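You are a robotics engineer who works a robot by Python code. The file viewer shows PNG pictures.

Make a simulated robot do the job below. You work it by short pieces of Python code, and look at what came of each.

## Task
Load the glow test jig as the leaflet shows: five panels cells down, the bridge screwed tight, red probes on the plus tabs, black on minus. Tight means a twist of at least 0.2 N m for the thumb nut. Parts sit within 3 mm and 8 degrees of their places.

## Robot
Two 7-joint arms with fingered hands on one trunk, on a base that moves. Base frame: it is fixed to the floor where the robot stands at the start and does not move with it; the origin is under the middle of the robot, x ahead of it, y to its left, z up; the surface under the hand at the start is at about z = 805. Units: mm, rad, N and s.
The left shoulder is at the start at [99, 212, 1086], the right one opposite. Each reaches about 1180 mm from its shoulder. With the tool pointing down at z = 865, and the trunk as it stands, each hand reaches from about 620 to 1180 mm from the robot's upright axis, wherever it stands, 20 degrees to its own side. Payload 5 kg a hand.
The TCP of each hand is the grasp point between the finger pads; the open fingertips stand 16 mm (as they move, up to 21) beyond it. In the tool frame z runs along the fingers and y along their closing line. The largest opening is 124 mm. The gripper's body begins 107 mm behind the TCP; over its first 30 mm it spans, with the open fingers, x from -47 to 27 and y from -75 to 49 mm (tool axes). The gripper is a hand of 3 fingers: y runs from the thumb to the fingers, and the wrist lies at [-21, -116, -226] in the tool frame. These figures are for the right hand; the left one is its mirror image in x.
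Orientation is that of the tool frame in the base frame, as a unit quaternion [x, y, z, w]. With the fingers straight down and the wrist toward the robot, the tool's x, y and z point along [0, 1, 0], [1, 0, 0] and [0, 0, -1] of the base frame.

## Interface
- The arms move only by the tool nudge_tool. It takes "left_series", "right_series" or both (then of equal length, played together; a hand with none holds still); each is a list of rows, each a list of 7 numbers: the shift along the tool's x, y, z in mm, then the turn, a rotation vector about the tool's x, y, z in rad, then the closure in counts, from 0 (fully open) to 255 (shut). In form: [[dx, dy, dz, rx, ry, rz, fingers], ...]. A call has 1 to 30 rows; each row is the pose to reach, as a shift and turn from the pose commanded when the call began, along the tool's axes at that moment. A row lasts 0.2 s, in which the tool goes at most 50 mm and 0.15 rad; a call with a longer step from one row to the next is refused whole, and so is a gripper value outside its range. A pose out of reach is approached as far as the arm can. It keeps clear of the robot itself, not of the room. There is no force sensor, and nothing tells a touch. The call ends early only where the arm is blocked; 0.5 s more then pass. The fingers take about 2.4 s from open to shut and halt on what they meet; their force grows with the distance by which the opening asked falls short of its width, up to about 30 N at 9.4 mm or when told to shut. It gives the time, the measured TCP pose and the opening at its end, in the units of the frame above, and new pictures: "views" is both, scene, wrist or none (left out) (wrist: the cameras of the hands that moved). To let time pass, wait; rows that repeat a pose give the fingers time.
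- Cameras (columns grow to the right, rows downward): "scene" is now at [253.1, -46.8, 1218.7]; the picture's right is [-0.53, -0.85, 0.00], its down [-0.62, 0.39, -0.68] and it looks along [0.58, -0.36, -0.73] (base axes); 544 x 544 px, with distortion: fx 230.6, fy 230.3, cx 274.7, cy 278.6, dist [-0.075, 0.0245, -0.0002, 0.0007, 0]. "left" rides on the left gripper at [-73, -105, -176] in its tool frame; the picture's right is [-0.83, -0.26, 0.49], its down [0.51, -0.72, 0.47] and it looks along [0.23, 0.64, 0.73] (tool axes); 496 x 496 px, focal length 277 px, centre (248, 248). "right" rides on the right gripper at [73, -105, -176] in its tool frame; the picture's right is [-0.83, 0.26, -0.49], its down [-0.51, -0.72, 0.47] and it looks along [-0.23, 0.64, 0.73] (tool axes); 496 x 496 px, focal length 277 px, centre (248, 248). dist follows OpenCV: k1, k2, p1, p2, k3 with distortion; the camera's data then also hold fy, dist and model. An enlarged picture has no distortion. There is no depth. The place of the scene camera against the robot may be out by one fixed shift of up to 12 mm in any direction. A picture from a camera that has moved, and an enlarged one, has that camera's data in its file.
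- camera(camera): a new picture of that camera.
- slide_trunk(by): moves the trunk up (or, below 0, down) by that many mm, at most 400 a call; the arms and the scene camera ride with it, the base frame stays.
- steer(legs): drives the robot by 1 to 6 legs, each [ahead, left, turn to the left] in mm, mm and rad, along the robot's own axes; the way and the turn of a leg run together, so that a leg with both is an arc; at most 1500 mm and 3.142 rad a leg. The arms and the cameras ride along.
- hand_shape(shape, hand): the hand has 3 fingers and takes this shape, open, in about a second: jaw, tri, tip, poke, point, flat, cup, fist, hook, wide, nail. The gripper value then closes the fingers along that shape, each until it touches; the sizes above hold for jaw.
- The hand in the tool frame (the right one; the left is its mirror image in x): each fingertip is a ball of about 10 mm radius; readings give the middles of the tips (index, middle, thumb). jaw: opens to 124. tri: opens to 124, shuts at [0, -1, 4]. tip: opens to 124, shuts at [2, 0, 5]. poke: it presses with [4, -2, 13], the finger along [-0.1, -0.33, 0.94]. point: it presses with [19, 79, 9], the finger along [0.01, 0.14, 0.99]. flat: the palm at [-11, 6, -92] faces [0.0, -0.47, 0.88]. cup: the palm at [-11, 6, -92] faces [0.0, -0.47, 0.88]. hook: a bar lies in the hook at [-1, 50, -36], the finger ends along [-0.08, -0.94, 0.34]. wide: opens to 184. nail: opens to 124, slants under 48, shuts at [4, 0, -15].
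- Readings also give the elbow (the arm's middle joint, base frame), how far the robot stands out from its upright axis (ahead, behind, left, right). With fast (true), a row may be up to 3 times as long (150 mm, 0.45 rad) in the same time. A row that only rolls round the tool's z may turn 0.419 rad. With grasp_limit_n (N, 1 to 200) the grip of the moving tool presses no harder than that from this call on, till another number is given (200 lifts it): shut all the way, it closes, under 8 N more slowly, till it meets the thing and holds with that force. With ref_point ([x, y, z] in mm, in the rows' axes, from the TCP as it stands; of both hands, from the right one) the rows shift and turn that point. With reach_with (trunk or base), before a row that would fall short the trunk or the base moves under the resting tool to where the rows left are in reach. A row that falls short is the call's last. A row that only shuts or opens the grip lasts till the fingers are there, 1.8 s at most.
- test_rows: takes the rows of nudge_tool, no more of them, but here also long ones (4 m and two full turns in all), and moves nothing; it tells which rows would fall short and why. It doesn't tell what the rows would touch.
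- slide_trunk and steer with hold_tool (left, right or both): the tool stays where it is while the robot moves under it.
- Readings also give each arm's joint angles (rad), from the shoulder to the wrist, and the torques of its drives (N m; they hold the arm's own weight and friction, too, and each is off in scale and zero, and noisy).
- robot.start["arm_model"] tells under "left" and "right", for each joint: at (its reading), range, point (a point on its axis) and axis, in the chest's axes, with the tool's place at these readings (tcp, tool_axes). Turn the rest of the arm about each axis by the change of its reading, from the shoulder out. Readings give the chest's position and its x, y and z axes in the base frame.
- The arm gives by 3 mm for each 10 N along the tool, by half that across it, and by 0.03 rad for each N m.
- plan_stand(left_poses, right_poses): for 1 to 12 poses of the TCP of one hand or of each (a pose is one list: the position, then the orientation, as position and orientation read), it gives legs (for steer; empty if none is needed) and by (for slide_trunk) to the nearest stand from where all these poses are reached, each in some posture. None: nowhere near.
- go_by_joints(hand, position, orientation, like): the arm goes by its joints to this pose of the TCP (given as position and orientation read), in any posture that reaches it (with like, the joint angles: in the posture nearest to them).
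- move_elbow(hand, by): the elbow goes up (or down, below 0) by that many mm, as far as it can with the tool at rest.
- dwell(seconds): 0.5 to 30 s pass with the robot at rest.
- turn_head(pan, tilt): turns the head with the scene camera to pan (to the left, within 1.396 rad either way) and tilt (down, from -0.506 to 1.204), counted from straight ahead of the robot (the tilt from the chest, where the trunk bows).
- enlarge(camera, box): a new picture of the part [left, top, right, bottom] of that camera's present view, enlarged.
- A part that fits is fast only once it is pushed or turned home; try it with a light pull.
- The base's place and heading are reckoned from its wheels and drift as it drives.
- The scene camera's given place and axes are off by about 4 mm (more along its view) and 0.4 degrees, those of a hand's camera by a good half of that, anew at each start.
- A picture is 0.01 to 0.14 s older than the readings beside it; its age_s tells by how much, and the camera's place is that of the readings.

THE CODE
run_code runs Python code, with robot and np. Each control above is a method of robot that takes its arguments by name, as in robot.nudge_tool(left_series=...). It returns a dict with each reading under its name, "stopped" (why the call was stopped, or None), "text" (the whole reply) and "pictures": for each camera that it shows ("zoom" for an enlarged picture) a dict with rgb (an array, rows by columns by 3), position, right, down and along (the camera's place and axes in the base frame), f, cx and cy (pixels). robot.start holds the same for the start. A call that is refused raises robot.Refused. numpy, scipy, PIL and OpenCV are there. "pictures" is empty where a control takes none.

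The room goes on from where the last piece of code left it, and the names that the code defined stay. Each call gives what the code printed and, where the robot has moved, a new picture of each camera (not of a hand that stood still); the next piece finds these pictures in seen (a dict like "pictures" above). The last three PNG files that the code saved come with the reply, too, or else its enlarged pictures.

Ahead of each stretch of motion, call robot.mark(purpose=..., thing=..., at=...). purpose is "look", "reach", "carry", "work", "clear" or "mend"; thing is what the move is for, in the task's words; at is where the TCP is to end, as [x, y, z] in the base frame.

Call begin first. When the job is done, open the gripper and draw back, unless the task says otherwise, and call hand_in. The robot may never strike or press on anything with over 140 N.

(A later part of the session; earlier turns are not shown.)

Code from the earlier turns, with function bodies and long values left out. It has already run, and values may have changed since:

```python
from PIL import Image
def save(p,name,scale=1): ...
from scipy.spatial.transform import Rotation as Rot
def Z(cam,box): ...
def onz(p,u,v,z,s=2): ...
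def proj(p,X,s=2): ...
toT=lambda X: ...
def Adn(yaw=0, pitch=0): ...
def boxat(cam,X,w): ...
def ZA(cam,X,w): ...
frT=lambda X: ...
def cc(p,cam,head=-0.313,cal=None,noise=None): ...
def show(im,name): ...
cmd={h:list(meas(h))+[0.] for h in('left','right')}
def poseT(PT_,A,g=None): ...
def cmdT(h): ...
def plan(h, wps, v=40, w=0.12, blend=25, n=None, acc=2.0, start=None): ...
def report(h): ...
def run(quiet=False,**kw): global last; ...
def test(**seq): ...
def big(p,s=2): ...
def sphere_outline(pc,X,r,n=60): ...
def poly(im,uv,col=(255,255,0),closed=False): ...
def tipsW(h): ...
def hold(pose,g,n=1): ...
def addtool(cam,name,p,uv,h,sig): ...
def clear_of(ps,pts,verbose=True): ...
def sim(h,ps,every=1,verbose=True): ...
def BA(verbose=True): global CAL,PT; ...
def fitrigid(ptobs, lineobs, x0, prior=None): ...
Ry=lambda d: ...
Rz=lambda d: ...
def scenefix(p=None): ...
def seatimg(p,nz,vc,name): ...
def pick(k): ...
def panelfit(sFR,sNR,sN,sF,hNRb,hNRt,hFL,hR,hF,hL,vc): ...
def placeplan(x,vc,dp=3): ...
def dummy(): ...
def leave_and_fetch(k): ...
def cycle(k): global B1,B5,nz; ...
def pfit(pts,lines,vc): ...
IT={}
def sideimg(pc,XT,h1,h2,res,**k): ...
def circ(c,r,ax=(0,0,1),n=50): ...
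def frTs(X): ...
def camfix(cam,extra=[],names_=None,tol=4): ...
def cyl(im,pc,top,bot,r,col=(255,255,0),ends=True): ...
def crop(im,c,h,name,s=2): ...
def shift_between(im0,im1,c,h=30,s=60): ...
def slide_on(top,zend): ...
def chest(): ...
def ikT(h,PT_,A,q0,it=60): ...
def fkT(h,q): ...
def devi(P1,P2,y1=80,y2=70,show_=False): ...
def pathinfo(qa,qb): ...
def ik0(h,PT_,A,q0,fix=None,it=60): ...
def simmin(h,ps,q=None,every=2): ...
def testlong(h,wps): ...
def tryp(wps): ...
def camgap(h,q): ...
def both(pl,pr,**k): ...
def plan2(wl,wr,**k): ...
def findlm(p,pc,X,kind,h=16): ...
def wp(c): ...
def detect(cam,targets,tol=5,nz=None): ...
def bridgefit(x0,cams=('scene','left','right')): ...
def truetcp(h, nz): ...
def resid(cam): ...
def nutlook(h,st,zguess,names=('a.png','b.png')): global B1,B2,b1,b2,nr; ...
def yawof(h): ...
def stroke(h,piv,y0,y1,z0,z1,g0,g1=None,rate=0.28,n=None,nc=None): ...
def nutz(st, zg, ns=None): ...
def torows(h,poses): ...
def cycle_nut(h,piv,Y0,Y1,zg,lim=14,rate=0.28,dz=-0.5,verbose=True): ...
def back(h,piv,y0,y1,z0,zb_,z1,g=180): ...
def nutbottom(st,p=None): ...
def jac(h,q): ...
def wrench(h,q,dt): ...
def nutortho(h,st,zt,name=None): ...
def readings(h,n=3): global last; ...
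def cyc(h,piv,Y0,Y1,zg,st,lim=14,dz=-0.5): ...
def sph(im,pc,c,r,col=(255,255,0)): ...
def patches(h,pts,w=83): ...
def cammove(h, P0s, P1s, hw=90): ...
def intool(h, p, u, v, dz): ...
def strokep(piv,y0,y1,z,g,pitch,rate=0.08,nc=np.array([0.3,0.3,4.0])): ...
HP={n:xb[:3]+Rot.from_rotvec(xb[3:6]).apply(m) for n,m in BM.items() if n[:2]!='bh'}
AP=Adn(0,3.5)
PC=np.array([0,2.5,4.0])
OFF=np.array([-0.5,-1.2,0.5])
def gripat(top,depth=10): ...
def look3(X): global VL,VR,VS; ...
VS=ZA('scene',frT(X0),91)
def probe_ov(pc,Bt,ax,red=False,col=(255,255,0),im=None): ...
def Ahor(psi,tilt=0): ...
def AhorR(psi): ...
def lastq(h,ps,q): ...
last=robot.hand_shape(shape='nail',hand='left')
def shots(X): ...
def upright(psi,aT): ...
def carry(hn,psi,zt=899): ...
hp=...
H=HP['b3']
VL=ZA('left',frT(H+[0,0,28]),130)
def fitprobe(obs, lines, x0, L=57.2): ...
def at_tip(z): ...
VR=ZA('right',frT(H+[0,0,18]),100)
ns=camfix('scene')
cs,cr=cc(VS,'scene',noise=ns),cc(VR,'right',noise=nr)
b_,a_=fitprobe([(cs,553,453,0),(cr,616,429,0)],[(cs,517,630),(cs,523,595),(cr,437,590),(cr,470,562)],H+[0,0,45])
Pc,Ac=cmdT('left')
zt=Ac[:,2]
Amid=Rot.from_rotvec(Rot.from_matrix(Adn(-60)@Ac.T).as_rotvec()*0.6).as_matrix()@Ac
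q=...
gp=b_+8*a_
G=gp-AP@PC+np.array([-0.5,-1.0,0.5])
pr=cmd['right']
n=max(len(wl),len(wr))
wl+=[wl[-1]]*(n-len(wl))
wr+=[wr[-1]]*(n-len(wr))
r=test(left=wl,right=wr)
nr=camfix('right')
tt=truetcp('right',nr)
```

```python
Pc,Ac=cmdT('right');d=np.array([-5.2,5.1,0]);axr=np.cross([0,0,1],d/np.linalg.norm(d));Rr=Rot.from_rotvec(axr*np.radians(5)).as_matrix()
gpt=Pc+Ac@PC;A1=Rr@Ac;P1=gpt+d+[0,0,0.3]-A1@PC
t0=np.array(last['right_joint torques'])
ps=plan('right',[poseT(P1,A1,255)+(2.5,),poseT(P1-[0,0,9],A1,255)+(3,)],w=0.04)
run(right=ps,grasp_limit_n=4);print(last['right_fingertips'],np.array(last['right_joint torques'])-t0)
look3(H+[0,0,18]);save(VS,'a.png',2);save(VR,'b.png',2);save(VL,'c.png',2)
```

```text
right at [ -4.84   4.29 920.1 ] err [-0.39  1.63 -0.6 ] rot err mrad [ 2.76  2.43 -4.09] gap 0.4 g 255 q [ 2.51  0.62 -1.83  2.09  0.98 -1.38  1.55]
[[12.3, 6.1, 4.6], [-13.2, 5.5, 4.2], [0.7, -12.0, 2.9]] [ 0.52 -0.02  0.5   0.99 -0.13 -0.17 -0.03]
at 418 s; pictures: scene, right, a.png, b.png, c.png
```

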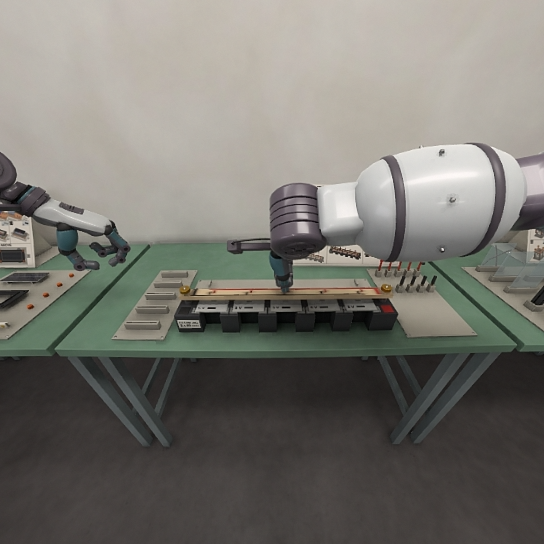

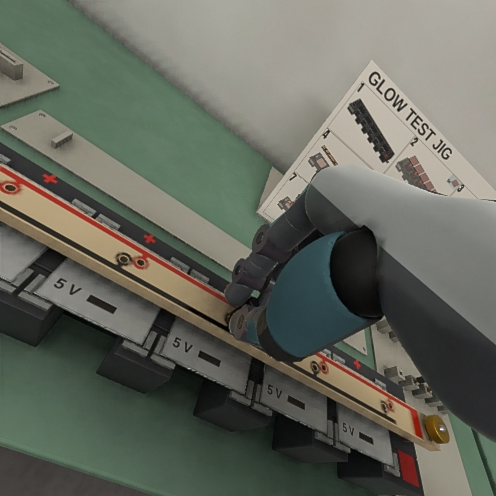

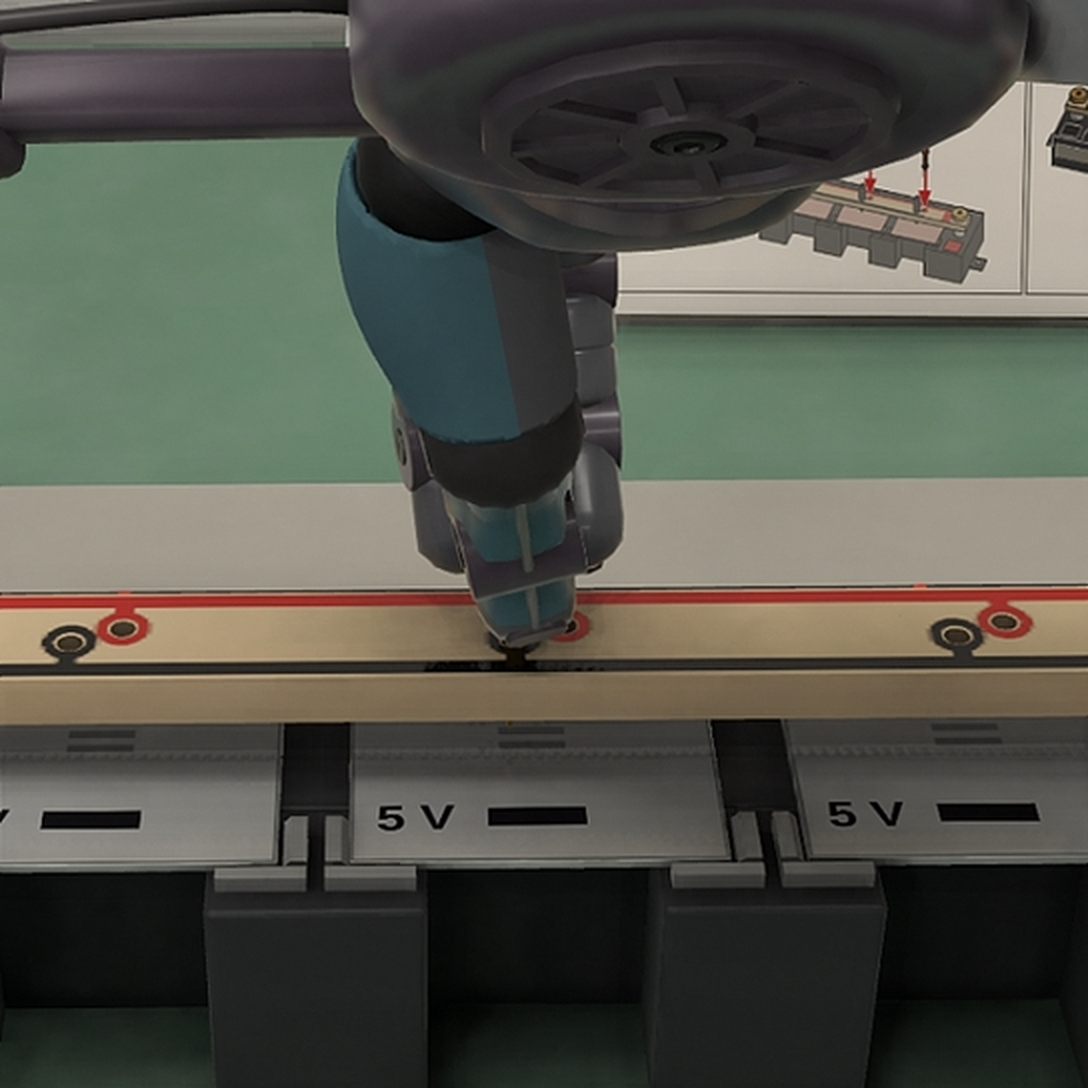

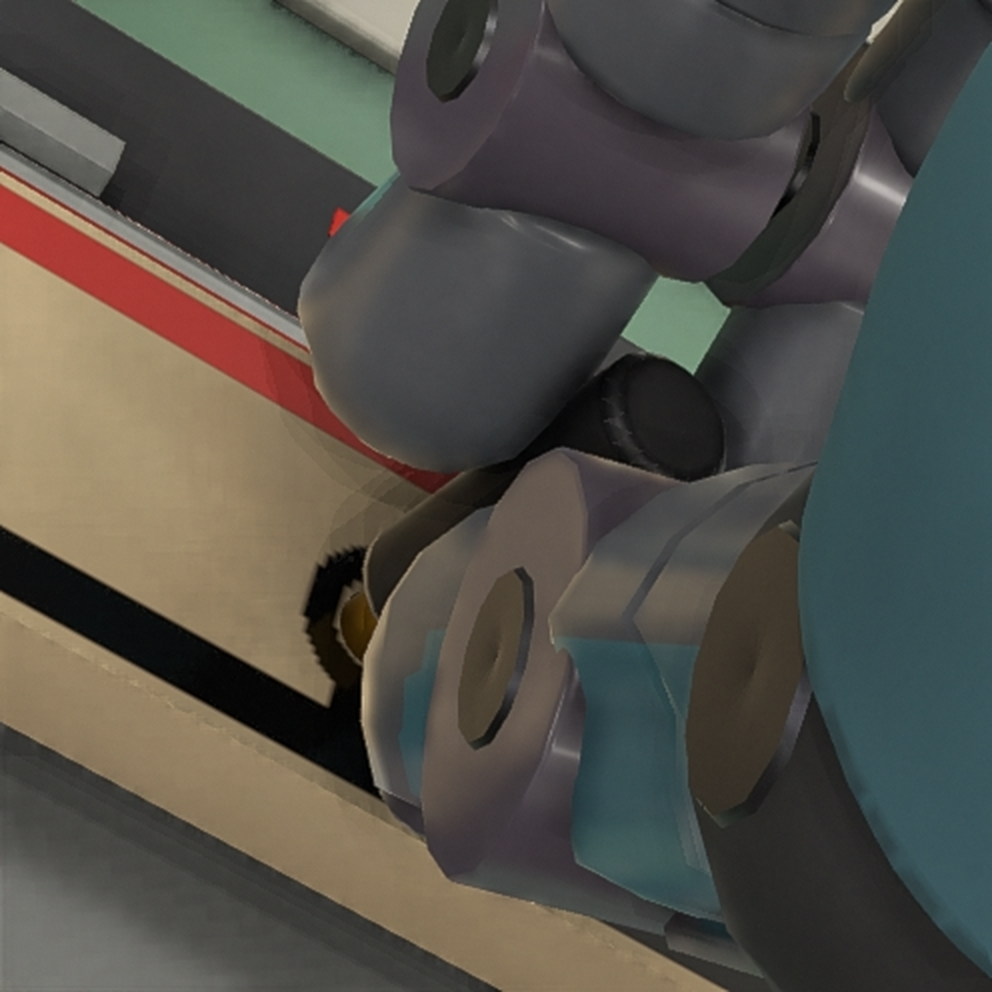

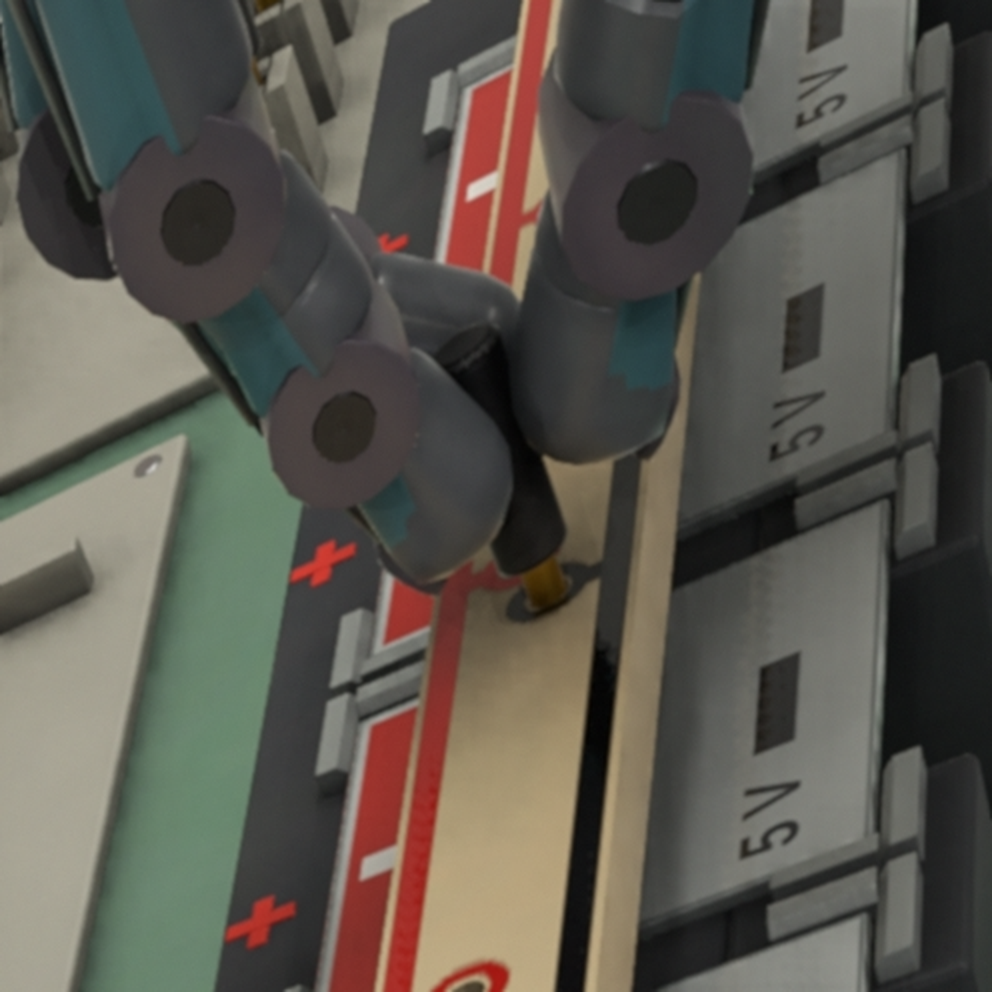

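```python
nr=camfix('right');nl=camfix('left');cr,cl=cc(VR,'right',noise=nr),cc(VL,'left',noise=nl)
print('hole by left',toT(onz(cl,546,598,890.9)),'true-cmd',truetcp('right',nr)-cmdT('right')[0])
b_,a_=fitprobe([(cl,468,345,0),(cr,672,410,0),(cl,530,545,28)],[(cl,547,590),(cr,370,625)],H+[0,0,35])
for pc,nm,h in((cl,'a.png',200),(cr,'b.png',300)):
    im=probe_ov(pc,b_,a_);poly(im,proj(pc,frTs(circ(H,2.8))),(0,255,255));crop(im,proj(pc,frT(H+[0,0,15])),h,nm,s=480/h)
```

```text
right 8 lm; nz [-0.17 -0.15 -0.37  0.91 -1.76 -1.39] max res 1.6
left 8 lm; nz [-0.09  1.72 -0.32 -0.05 -0.38 -1.17] max res 3.4
hole by left [ -2.07   5.99 890.9 ] true-cmd [-0.5   2.28 -0.48]
butt [ -1.41   5.31 925.76] tip [ -2.79   5.51 868.58] lean deg [-1.38  0.2 ] res [-6.3 -4.5 -2.2  1.9  1.4  2.1 -1.   0.7]
a.png origin 316 284 scale 2.4
b.png origin 200 249 scale 1.6
at 418 s; pictures: a.png, b.png
```

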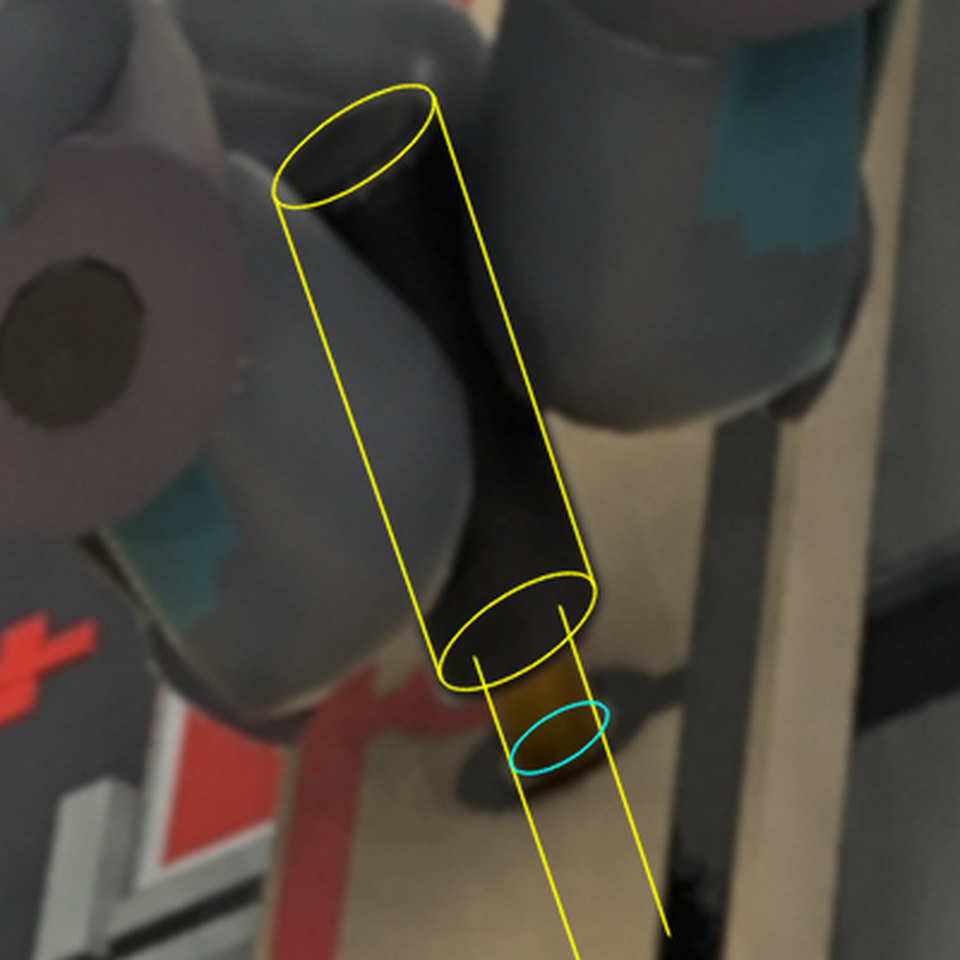

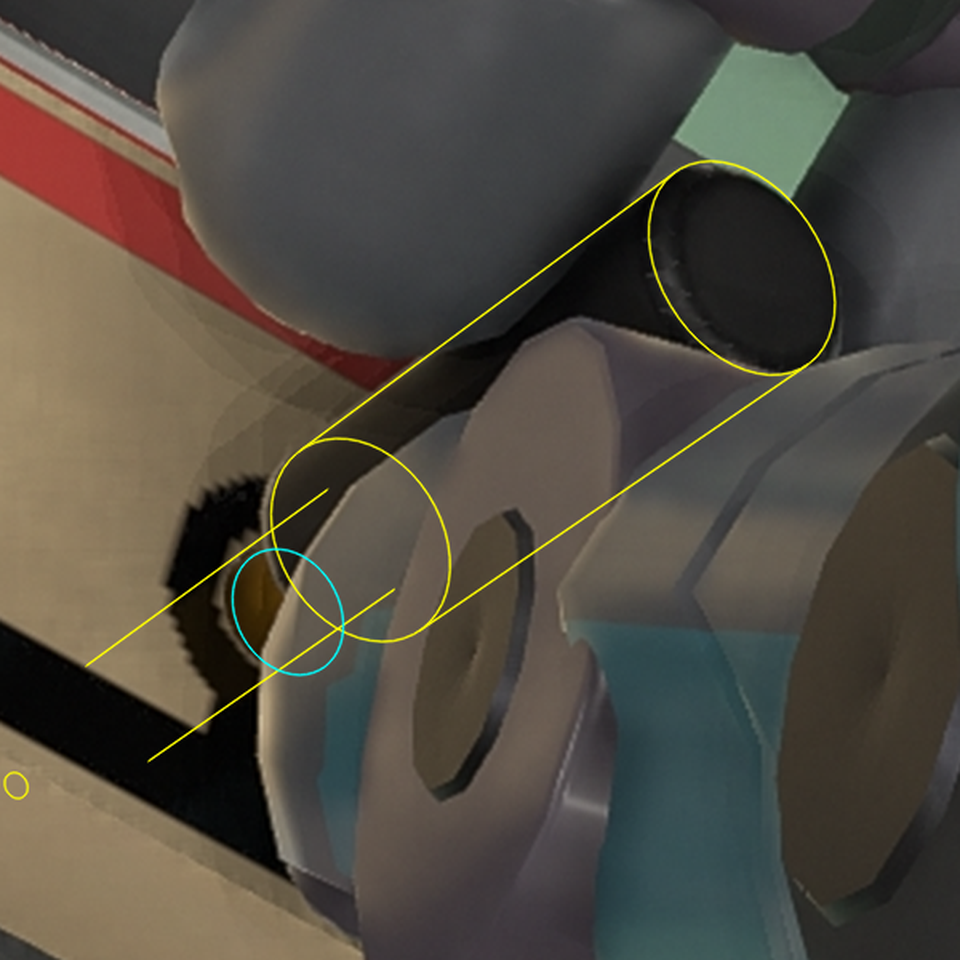

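```python
Pc,Ac=cmdT('right');t0=np.array(last['right_joint torques'])
robot.mark(purpose='work',thing='black probe',at=list(frT(Pc+[-0.6,0,-8.6])))
run(right=plan('right',[poseT(Pc+[-0.6,0,-8.6],Ac,255)],v=3,acc=1.5),grasp_limit_n=4);print(last['right_fingertips'],np.array(last['right_joint torques'])-t0)
look3(H+[0,0,12]);save(VS,'a.png',2);save(VR,'b.png',2);save(VL,'c.png',2)
nr=camfix('right');print('true-cmd',truetcp('right',nr)-cmdT('right')[0])
```

```text
right at [ -6.69   2.86 914.2 ] err [-1.64  0.2   2.1 ] rot err mrad [ 2.76  2.43 -4.09] gap 0.4 g 255 q [ 2.5   0.63 -1.83  2.1   0.96 -1.38  1.56]
[[13.2, 8.3, 4.9], [-12.9, 5.3, 4.7], [0.1, -11.2, 3.1]] [-1.64  0.56 -2.16 -0.57  0.28 -0.27 -0.02]
right 8 lm; nz [-0.87 -0.25 -0.84 -0.17 -1.14  0.81] max res 1.9
true-cmd [-2.34  1.46  2.1 ]
at 419 s; pictures: scene, right, a.png, b.png, c.png
```

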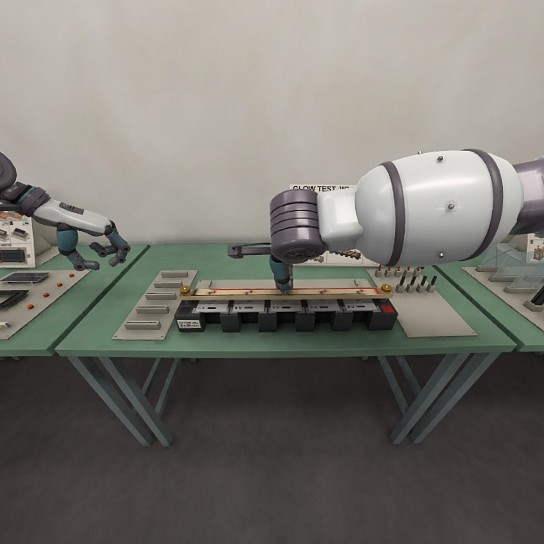

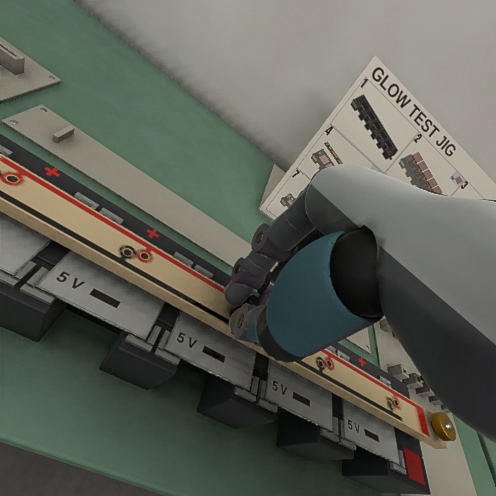

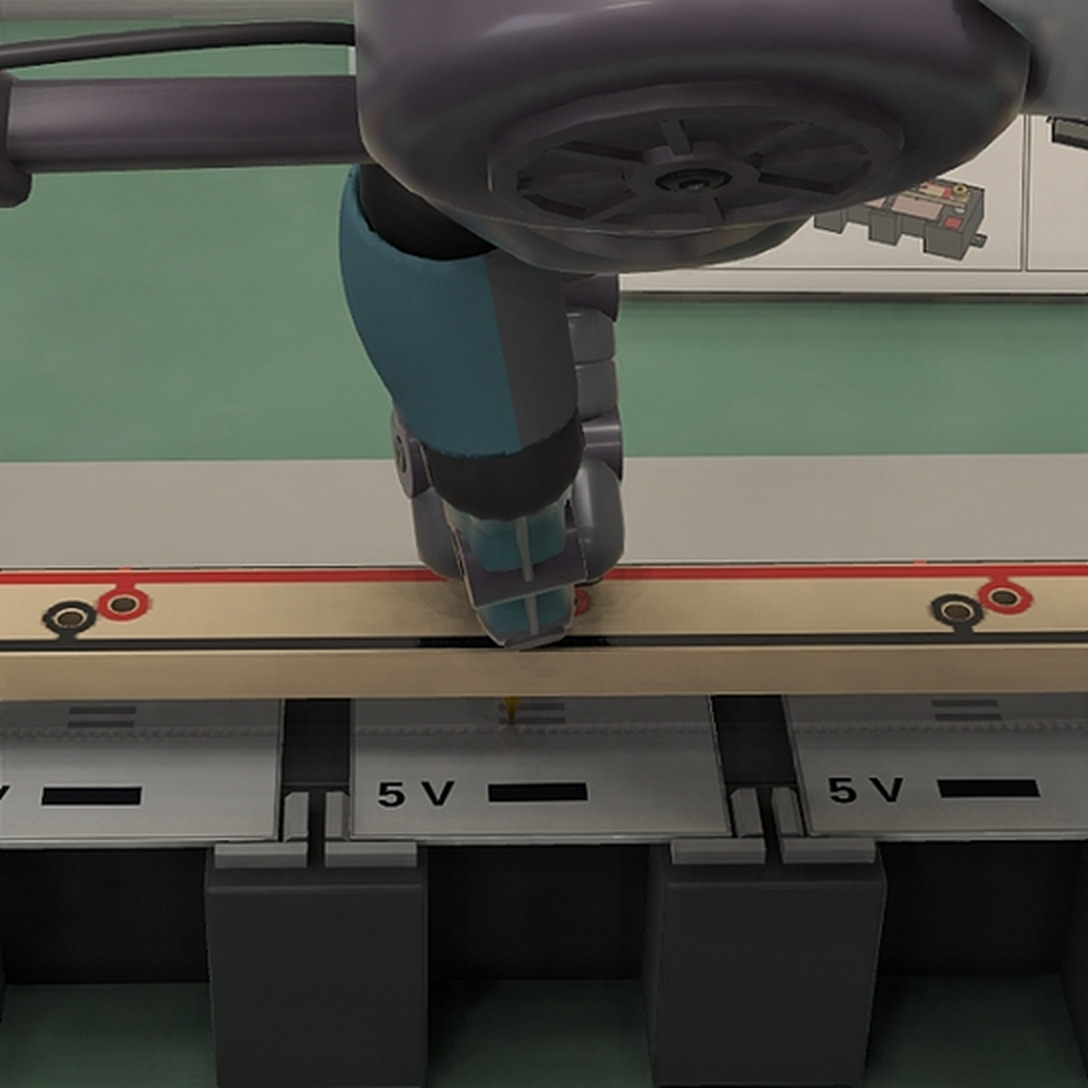

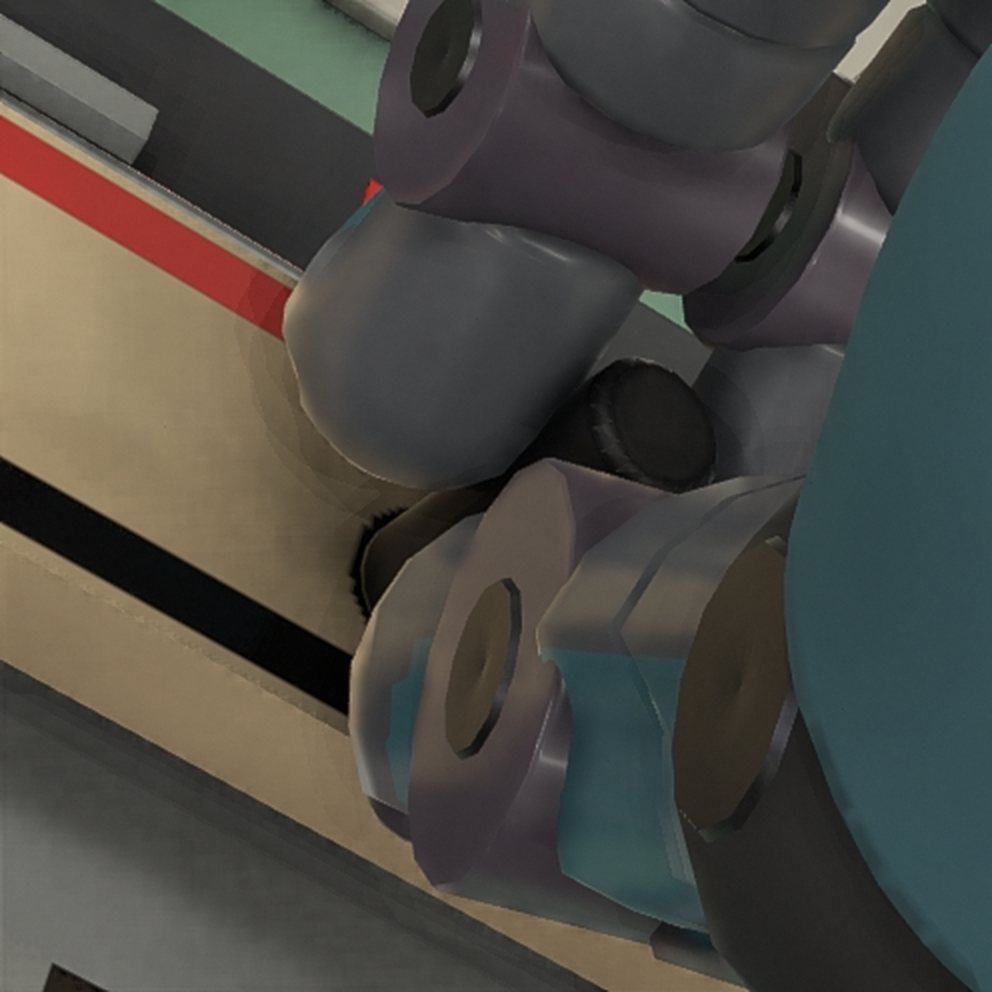

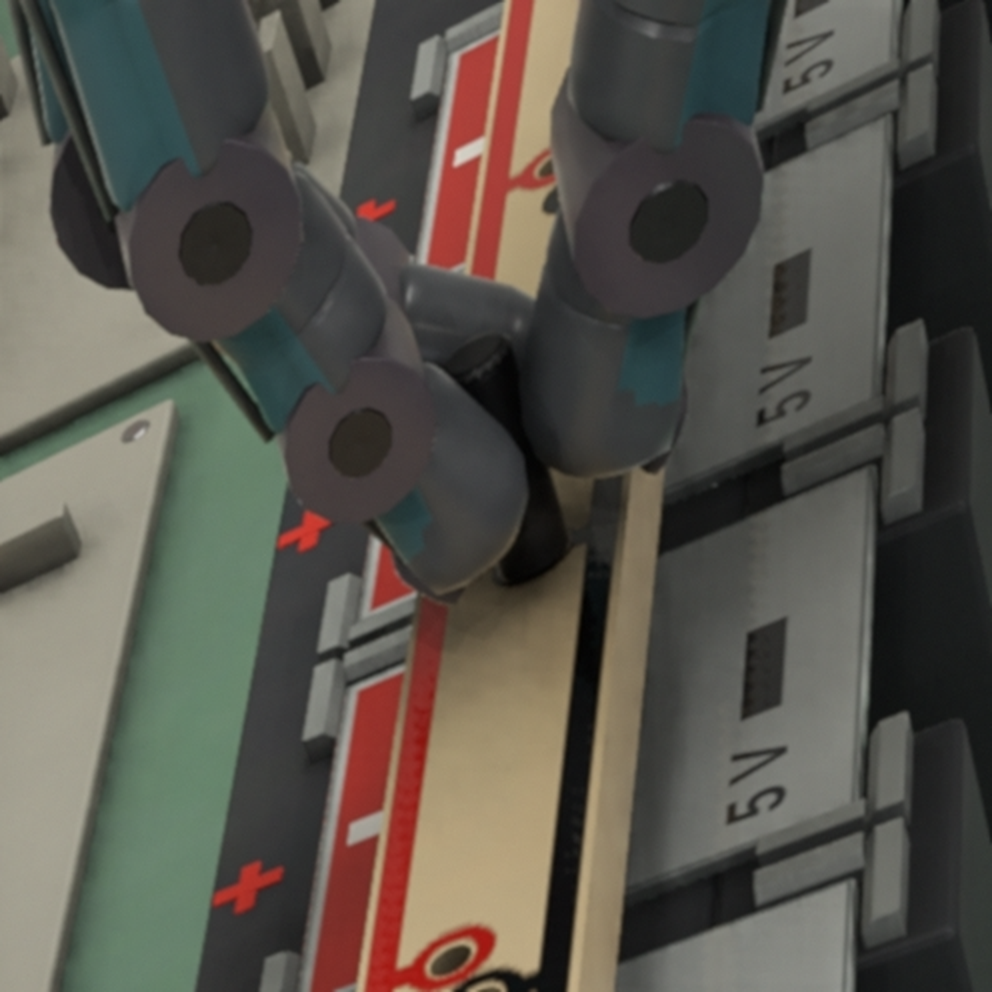

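```python
Pc,Ac=cmdT('right');boxS=boxat('scene',frT(H+[0,0,-20]),91);S0=Z('scene',boxS)
run(right=plan('right',[poseT(Pc+[0,0,5.5],Ac,255)],v=3,acc=1),grasp_limit_n=4);print(last['right_fingertips'])
S1=Z('scene',boxS);c=proj(cc(S0,'scene'),frT(H+[0,0,-25]),1).astype(int)
show(np.array(Image.fromarray(np.hstack([S['rgb'][c[1]-60:c[1]+40,c[0]-50:c[0]+50] for S in(S0,S1)])).resize((1200,600),Image.LANCZOS)),'a.png')
look3(H+[0,0,12]);save(VR,'b.png',2);save(VL,'c.png',2)
```

```text
right at [ -5.62   3.1  915.7 ] err [-0.57  0.44 -1.9 ] rot err mrad [ 2.26  5.34 -2.6 ] gap 0.4 g 255 q [ 2.5   0.62 -1.83  2.1   0.97 -1.38  1.55]
[[11.6, 7.2, 5.3], [-13.8, 3.6, 4.1], [0.0, -12.2, 3.4]]
at 420 s; pictures: scene, a.png, b.png, c.png
```

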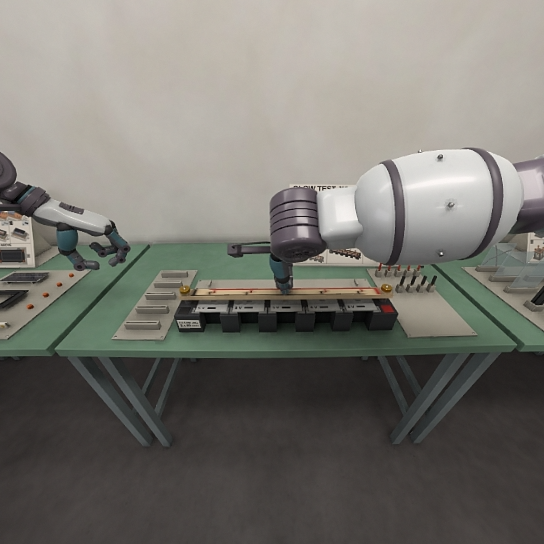

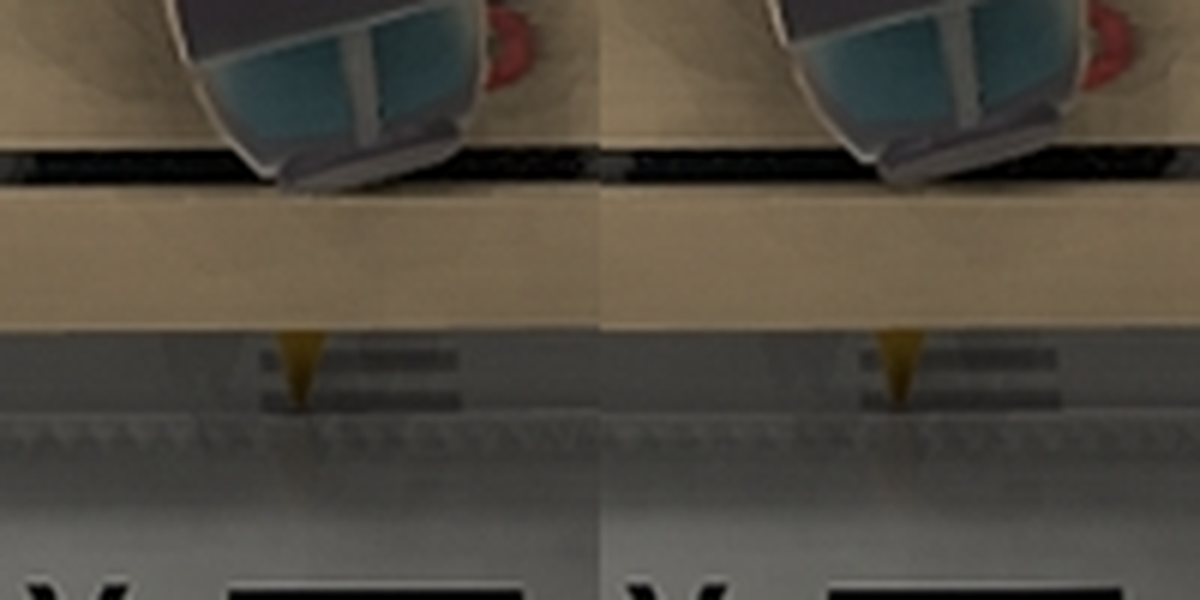

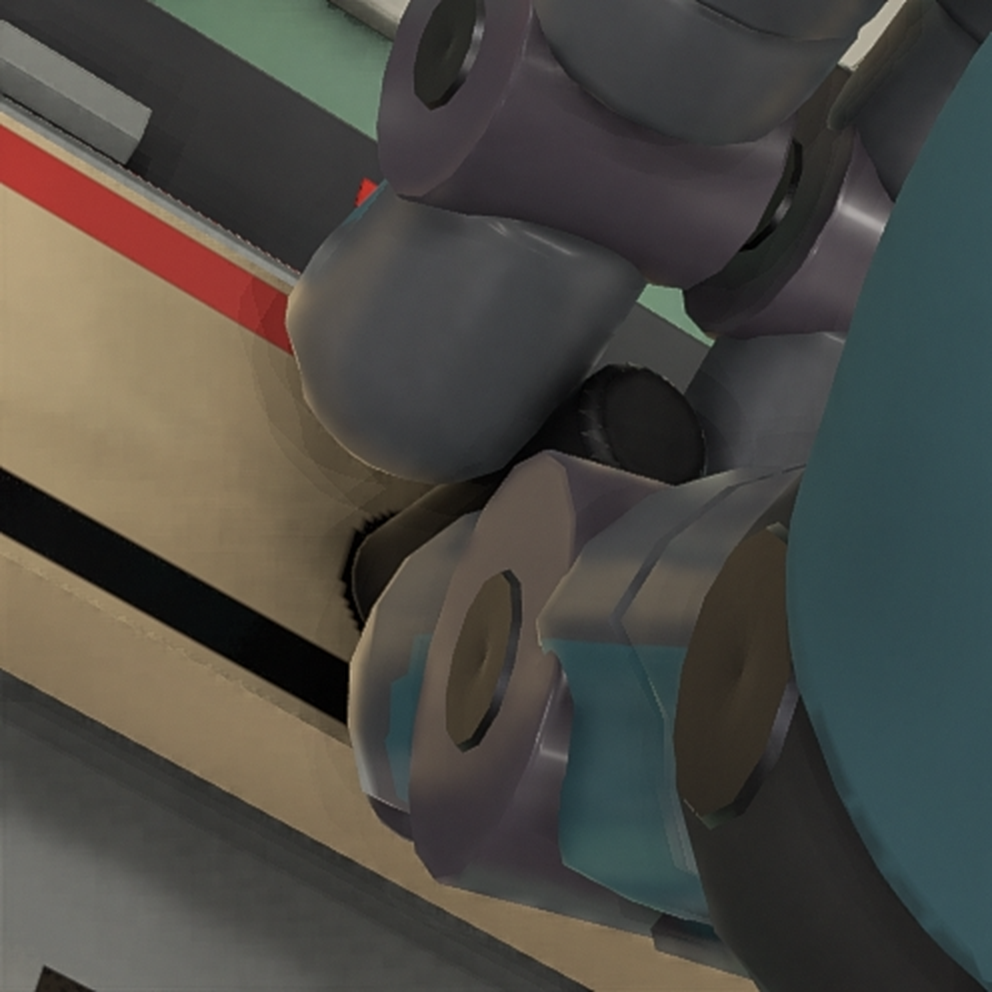

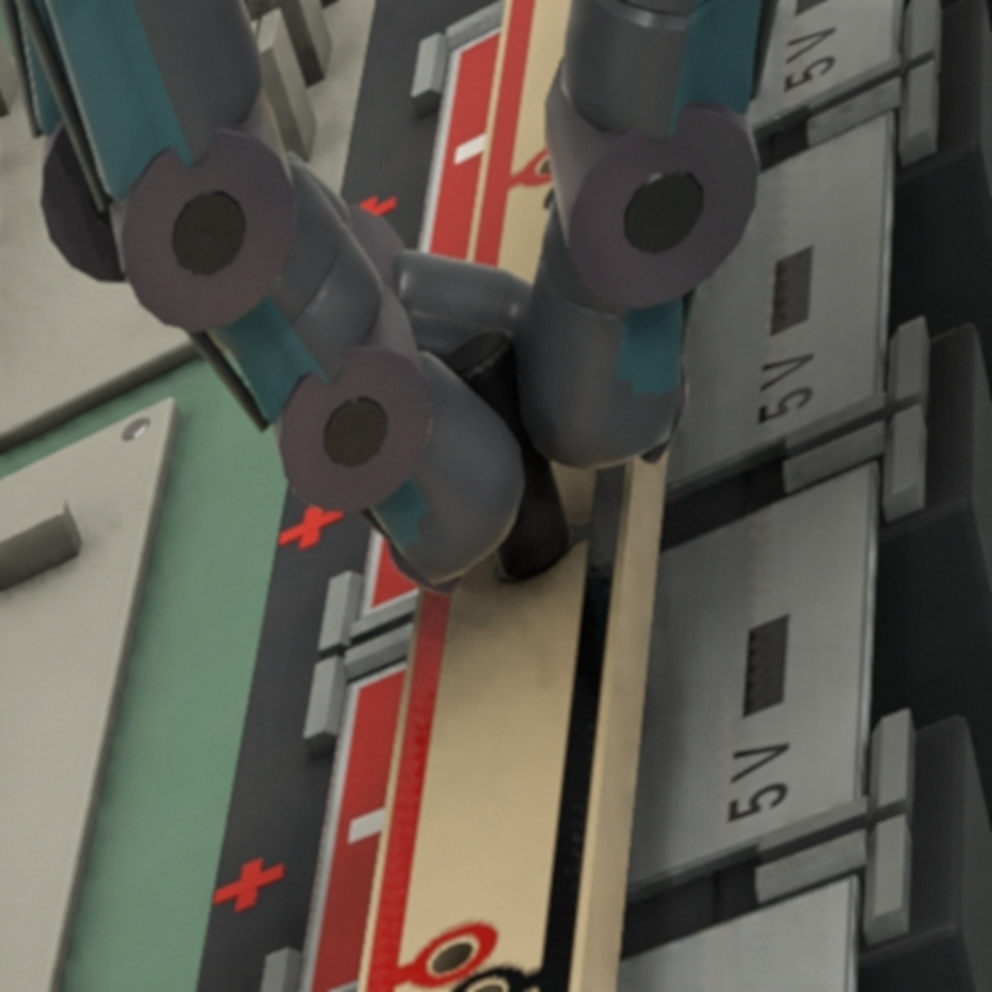

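```python
pS=ZA('scene',frT([150,-400,860]),91);ns=camfix('scene');cs=cc(pS,'scene',noise=ns);im=big(cs)
for n in('k2','k3','k4','k5','d1','d2','d3','d4','d5'):
    t=IT[n].copy();t[2]=860.85 if n[0]=='k' else 891.4;poly(im,proj(cs,frTs(circ(t-[0,0,0.6],4.5))))
show(im,'c.png')
def goto_probe(top,name,zc,via=None):
    global G
    G=np.array(top)-[0,0,10]-AP@PC+OFF;Pc,Ac=cmdT('right')
    robot.mark(purpose='clear',thing=name,at=list(frT([Pc[0],Pc[1],zc])))
    run(right=hold(cmd['right'],200,1),grasp_limit_n=4,quiet=True)
    zh=top[2]+32;d=G[:2]-Pc[:2];w1=Pc[:2]+d*min(0.3,45/np.linalg.norm(d))+[12,0]
    wps=[poseT([Pc[0],Pc[1],zc-4],Ac,200)+(15,),poseT([w1[0],w1[1],zc+6],AP,200)+(32,),poseT([G[0]-8,G[1]+35,max(zh+25,935)],AP,200)+(44,),poseT([G[0],G[1],zh],AP,200)+(26,),poseT(G+[0,0,10],AP,200)+(16,),poseT(G,AP,200)+(9,)]
    ps=plan('right',wps);robot.mark(purpose='reach',thing=name,at=list(frT(G)))
    return ps
OFF=np.array([0.3,-1.2,0.5])
ps=goto_probe([110.5,-371.1,860.85],'black probe',948)
for b in ps: print(toT(b[0]).round(1))
```

```text
scene 6 lm; nz [-0.04  0.06 -0.23 -0.28 -0.5   0.02] max res 1.4
[ -5.    2.7 921.3]
[ -4.9   2.4 931.4]
[  0.1  -6.3 943. ]
[ 11.8 -28.  950.2]
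[ 24.9 -61.3 952. ]
[  36.3 -100.9  950.1]
[  47.3 -141.6  947.5]
[  58.3 -182.4  944.9]
[  69.3 -223.2  942.3]
[  80.3 -264.   939.7]
[  91.2 -304.3  936.8]
[  99.5 -336.   928.2]
[ 104.4 -356.3  912.1]
[ 107.1 -367.9  894. ]
[ 108.1 -372.3  877.7]
[ 108.1 -372.3  864.8]
[ 108.1 -372.3  857.4]
[ 108.1 -372.3  855.2]
at 421 s; pictures: scene, right, c.png
```

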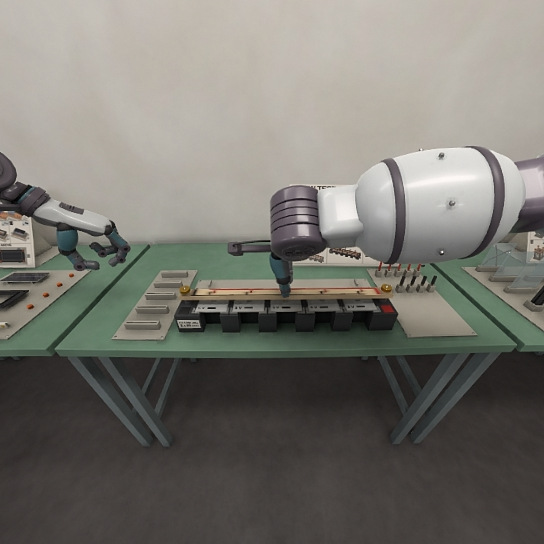

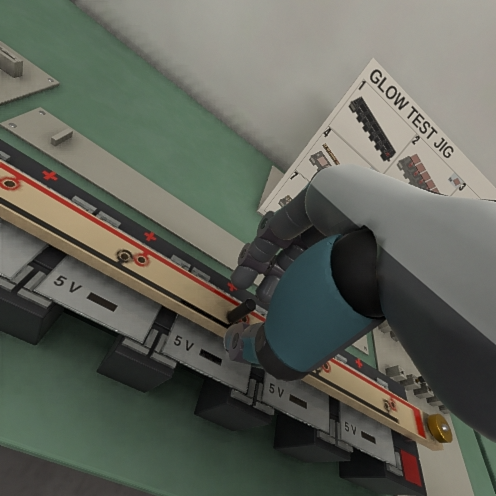

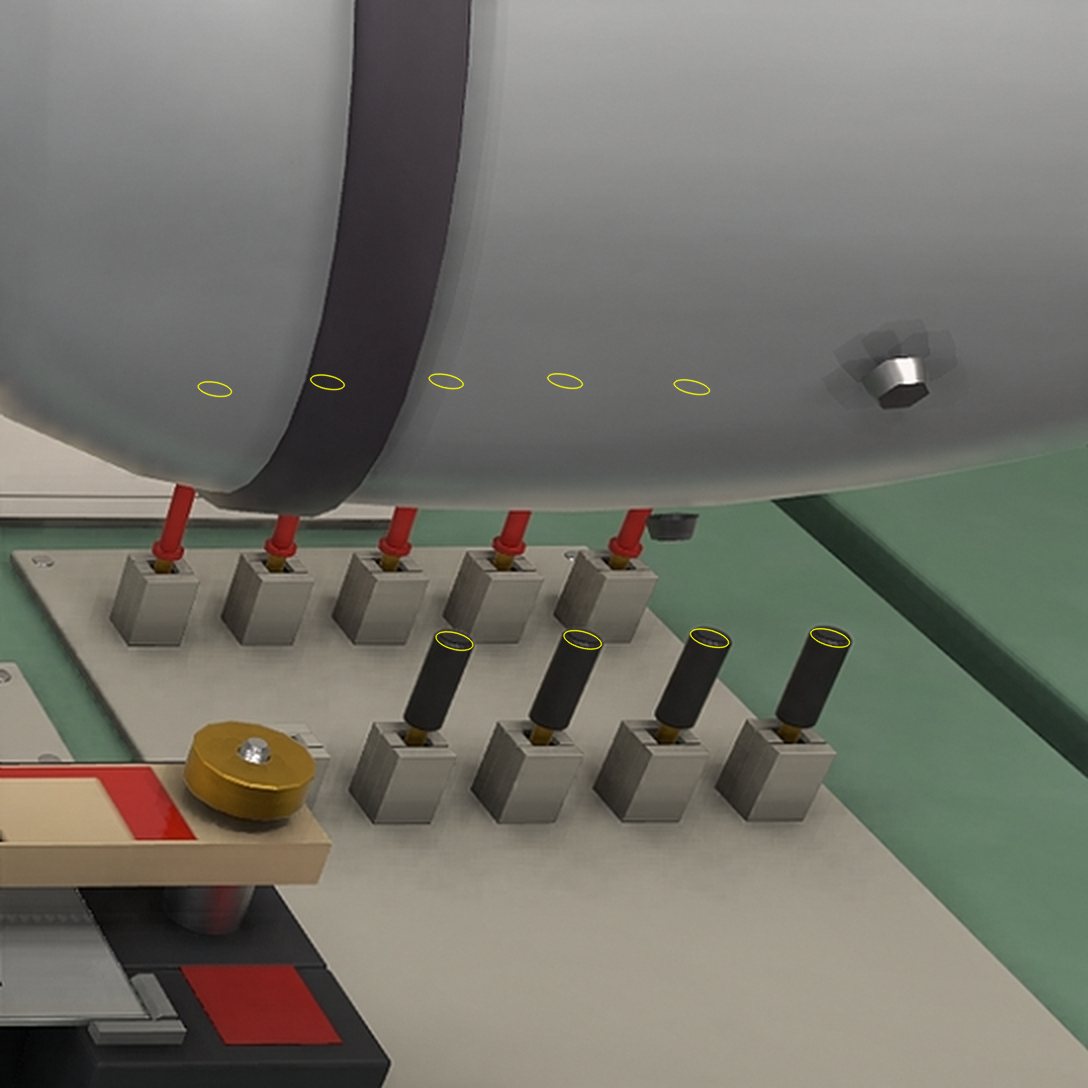

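```python
boxG=[205,265,288,348]
run(right=ps,grasp_limit_n=4);print(last['right_fingertips'])
pn=Z('right',boxG);save(pn,'a.png',2)
pS=ZA('scene',frT(HP['b3']+[0,0,5]),91);save(pS,'b.png',2)
```

```text
right at [ 107.55 -371.52  854.9 ] err [-0.51  0.78 -0.29] rot err mrad [-2.41  3.46 -3.14] gap 26.7 g 200 q [ 2.41  1.13 -1.88  1.72  1.18 -0.88  0.76]
[[12.2, 24.1, 5.1], [-13.0, 22.7, 5.3], [0.3, -24.4, 2.5]]
at 425 s; pictures: scene, right, a.png, b.png
```

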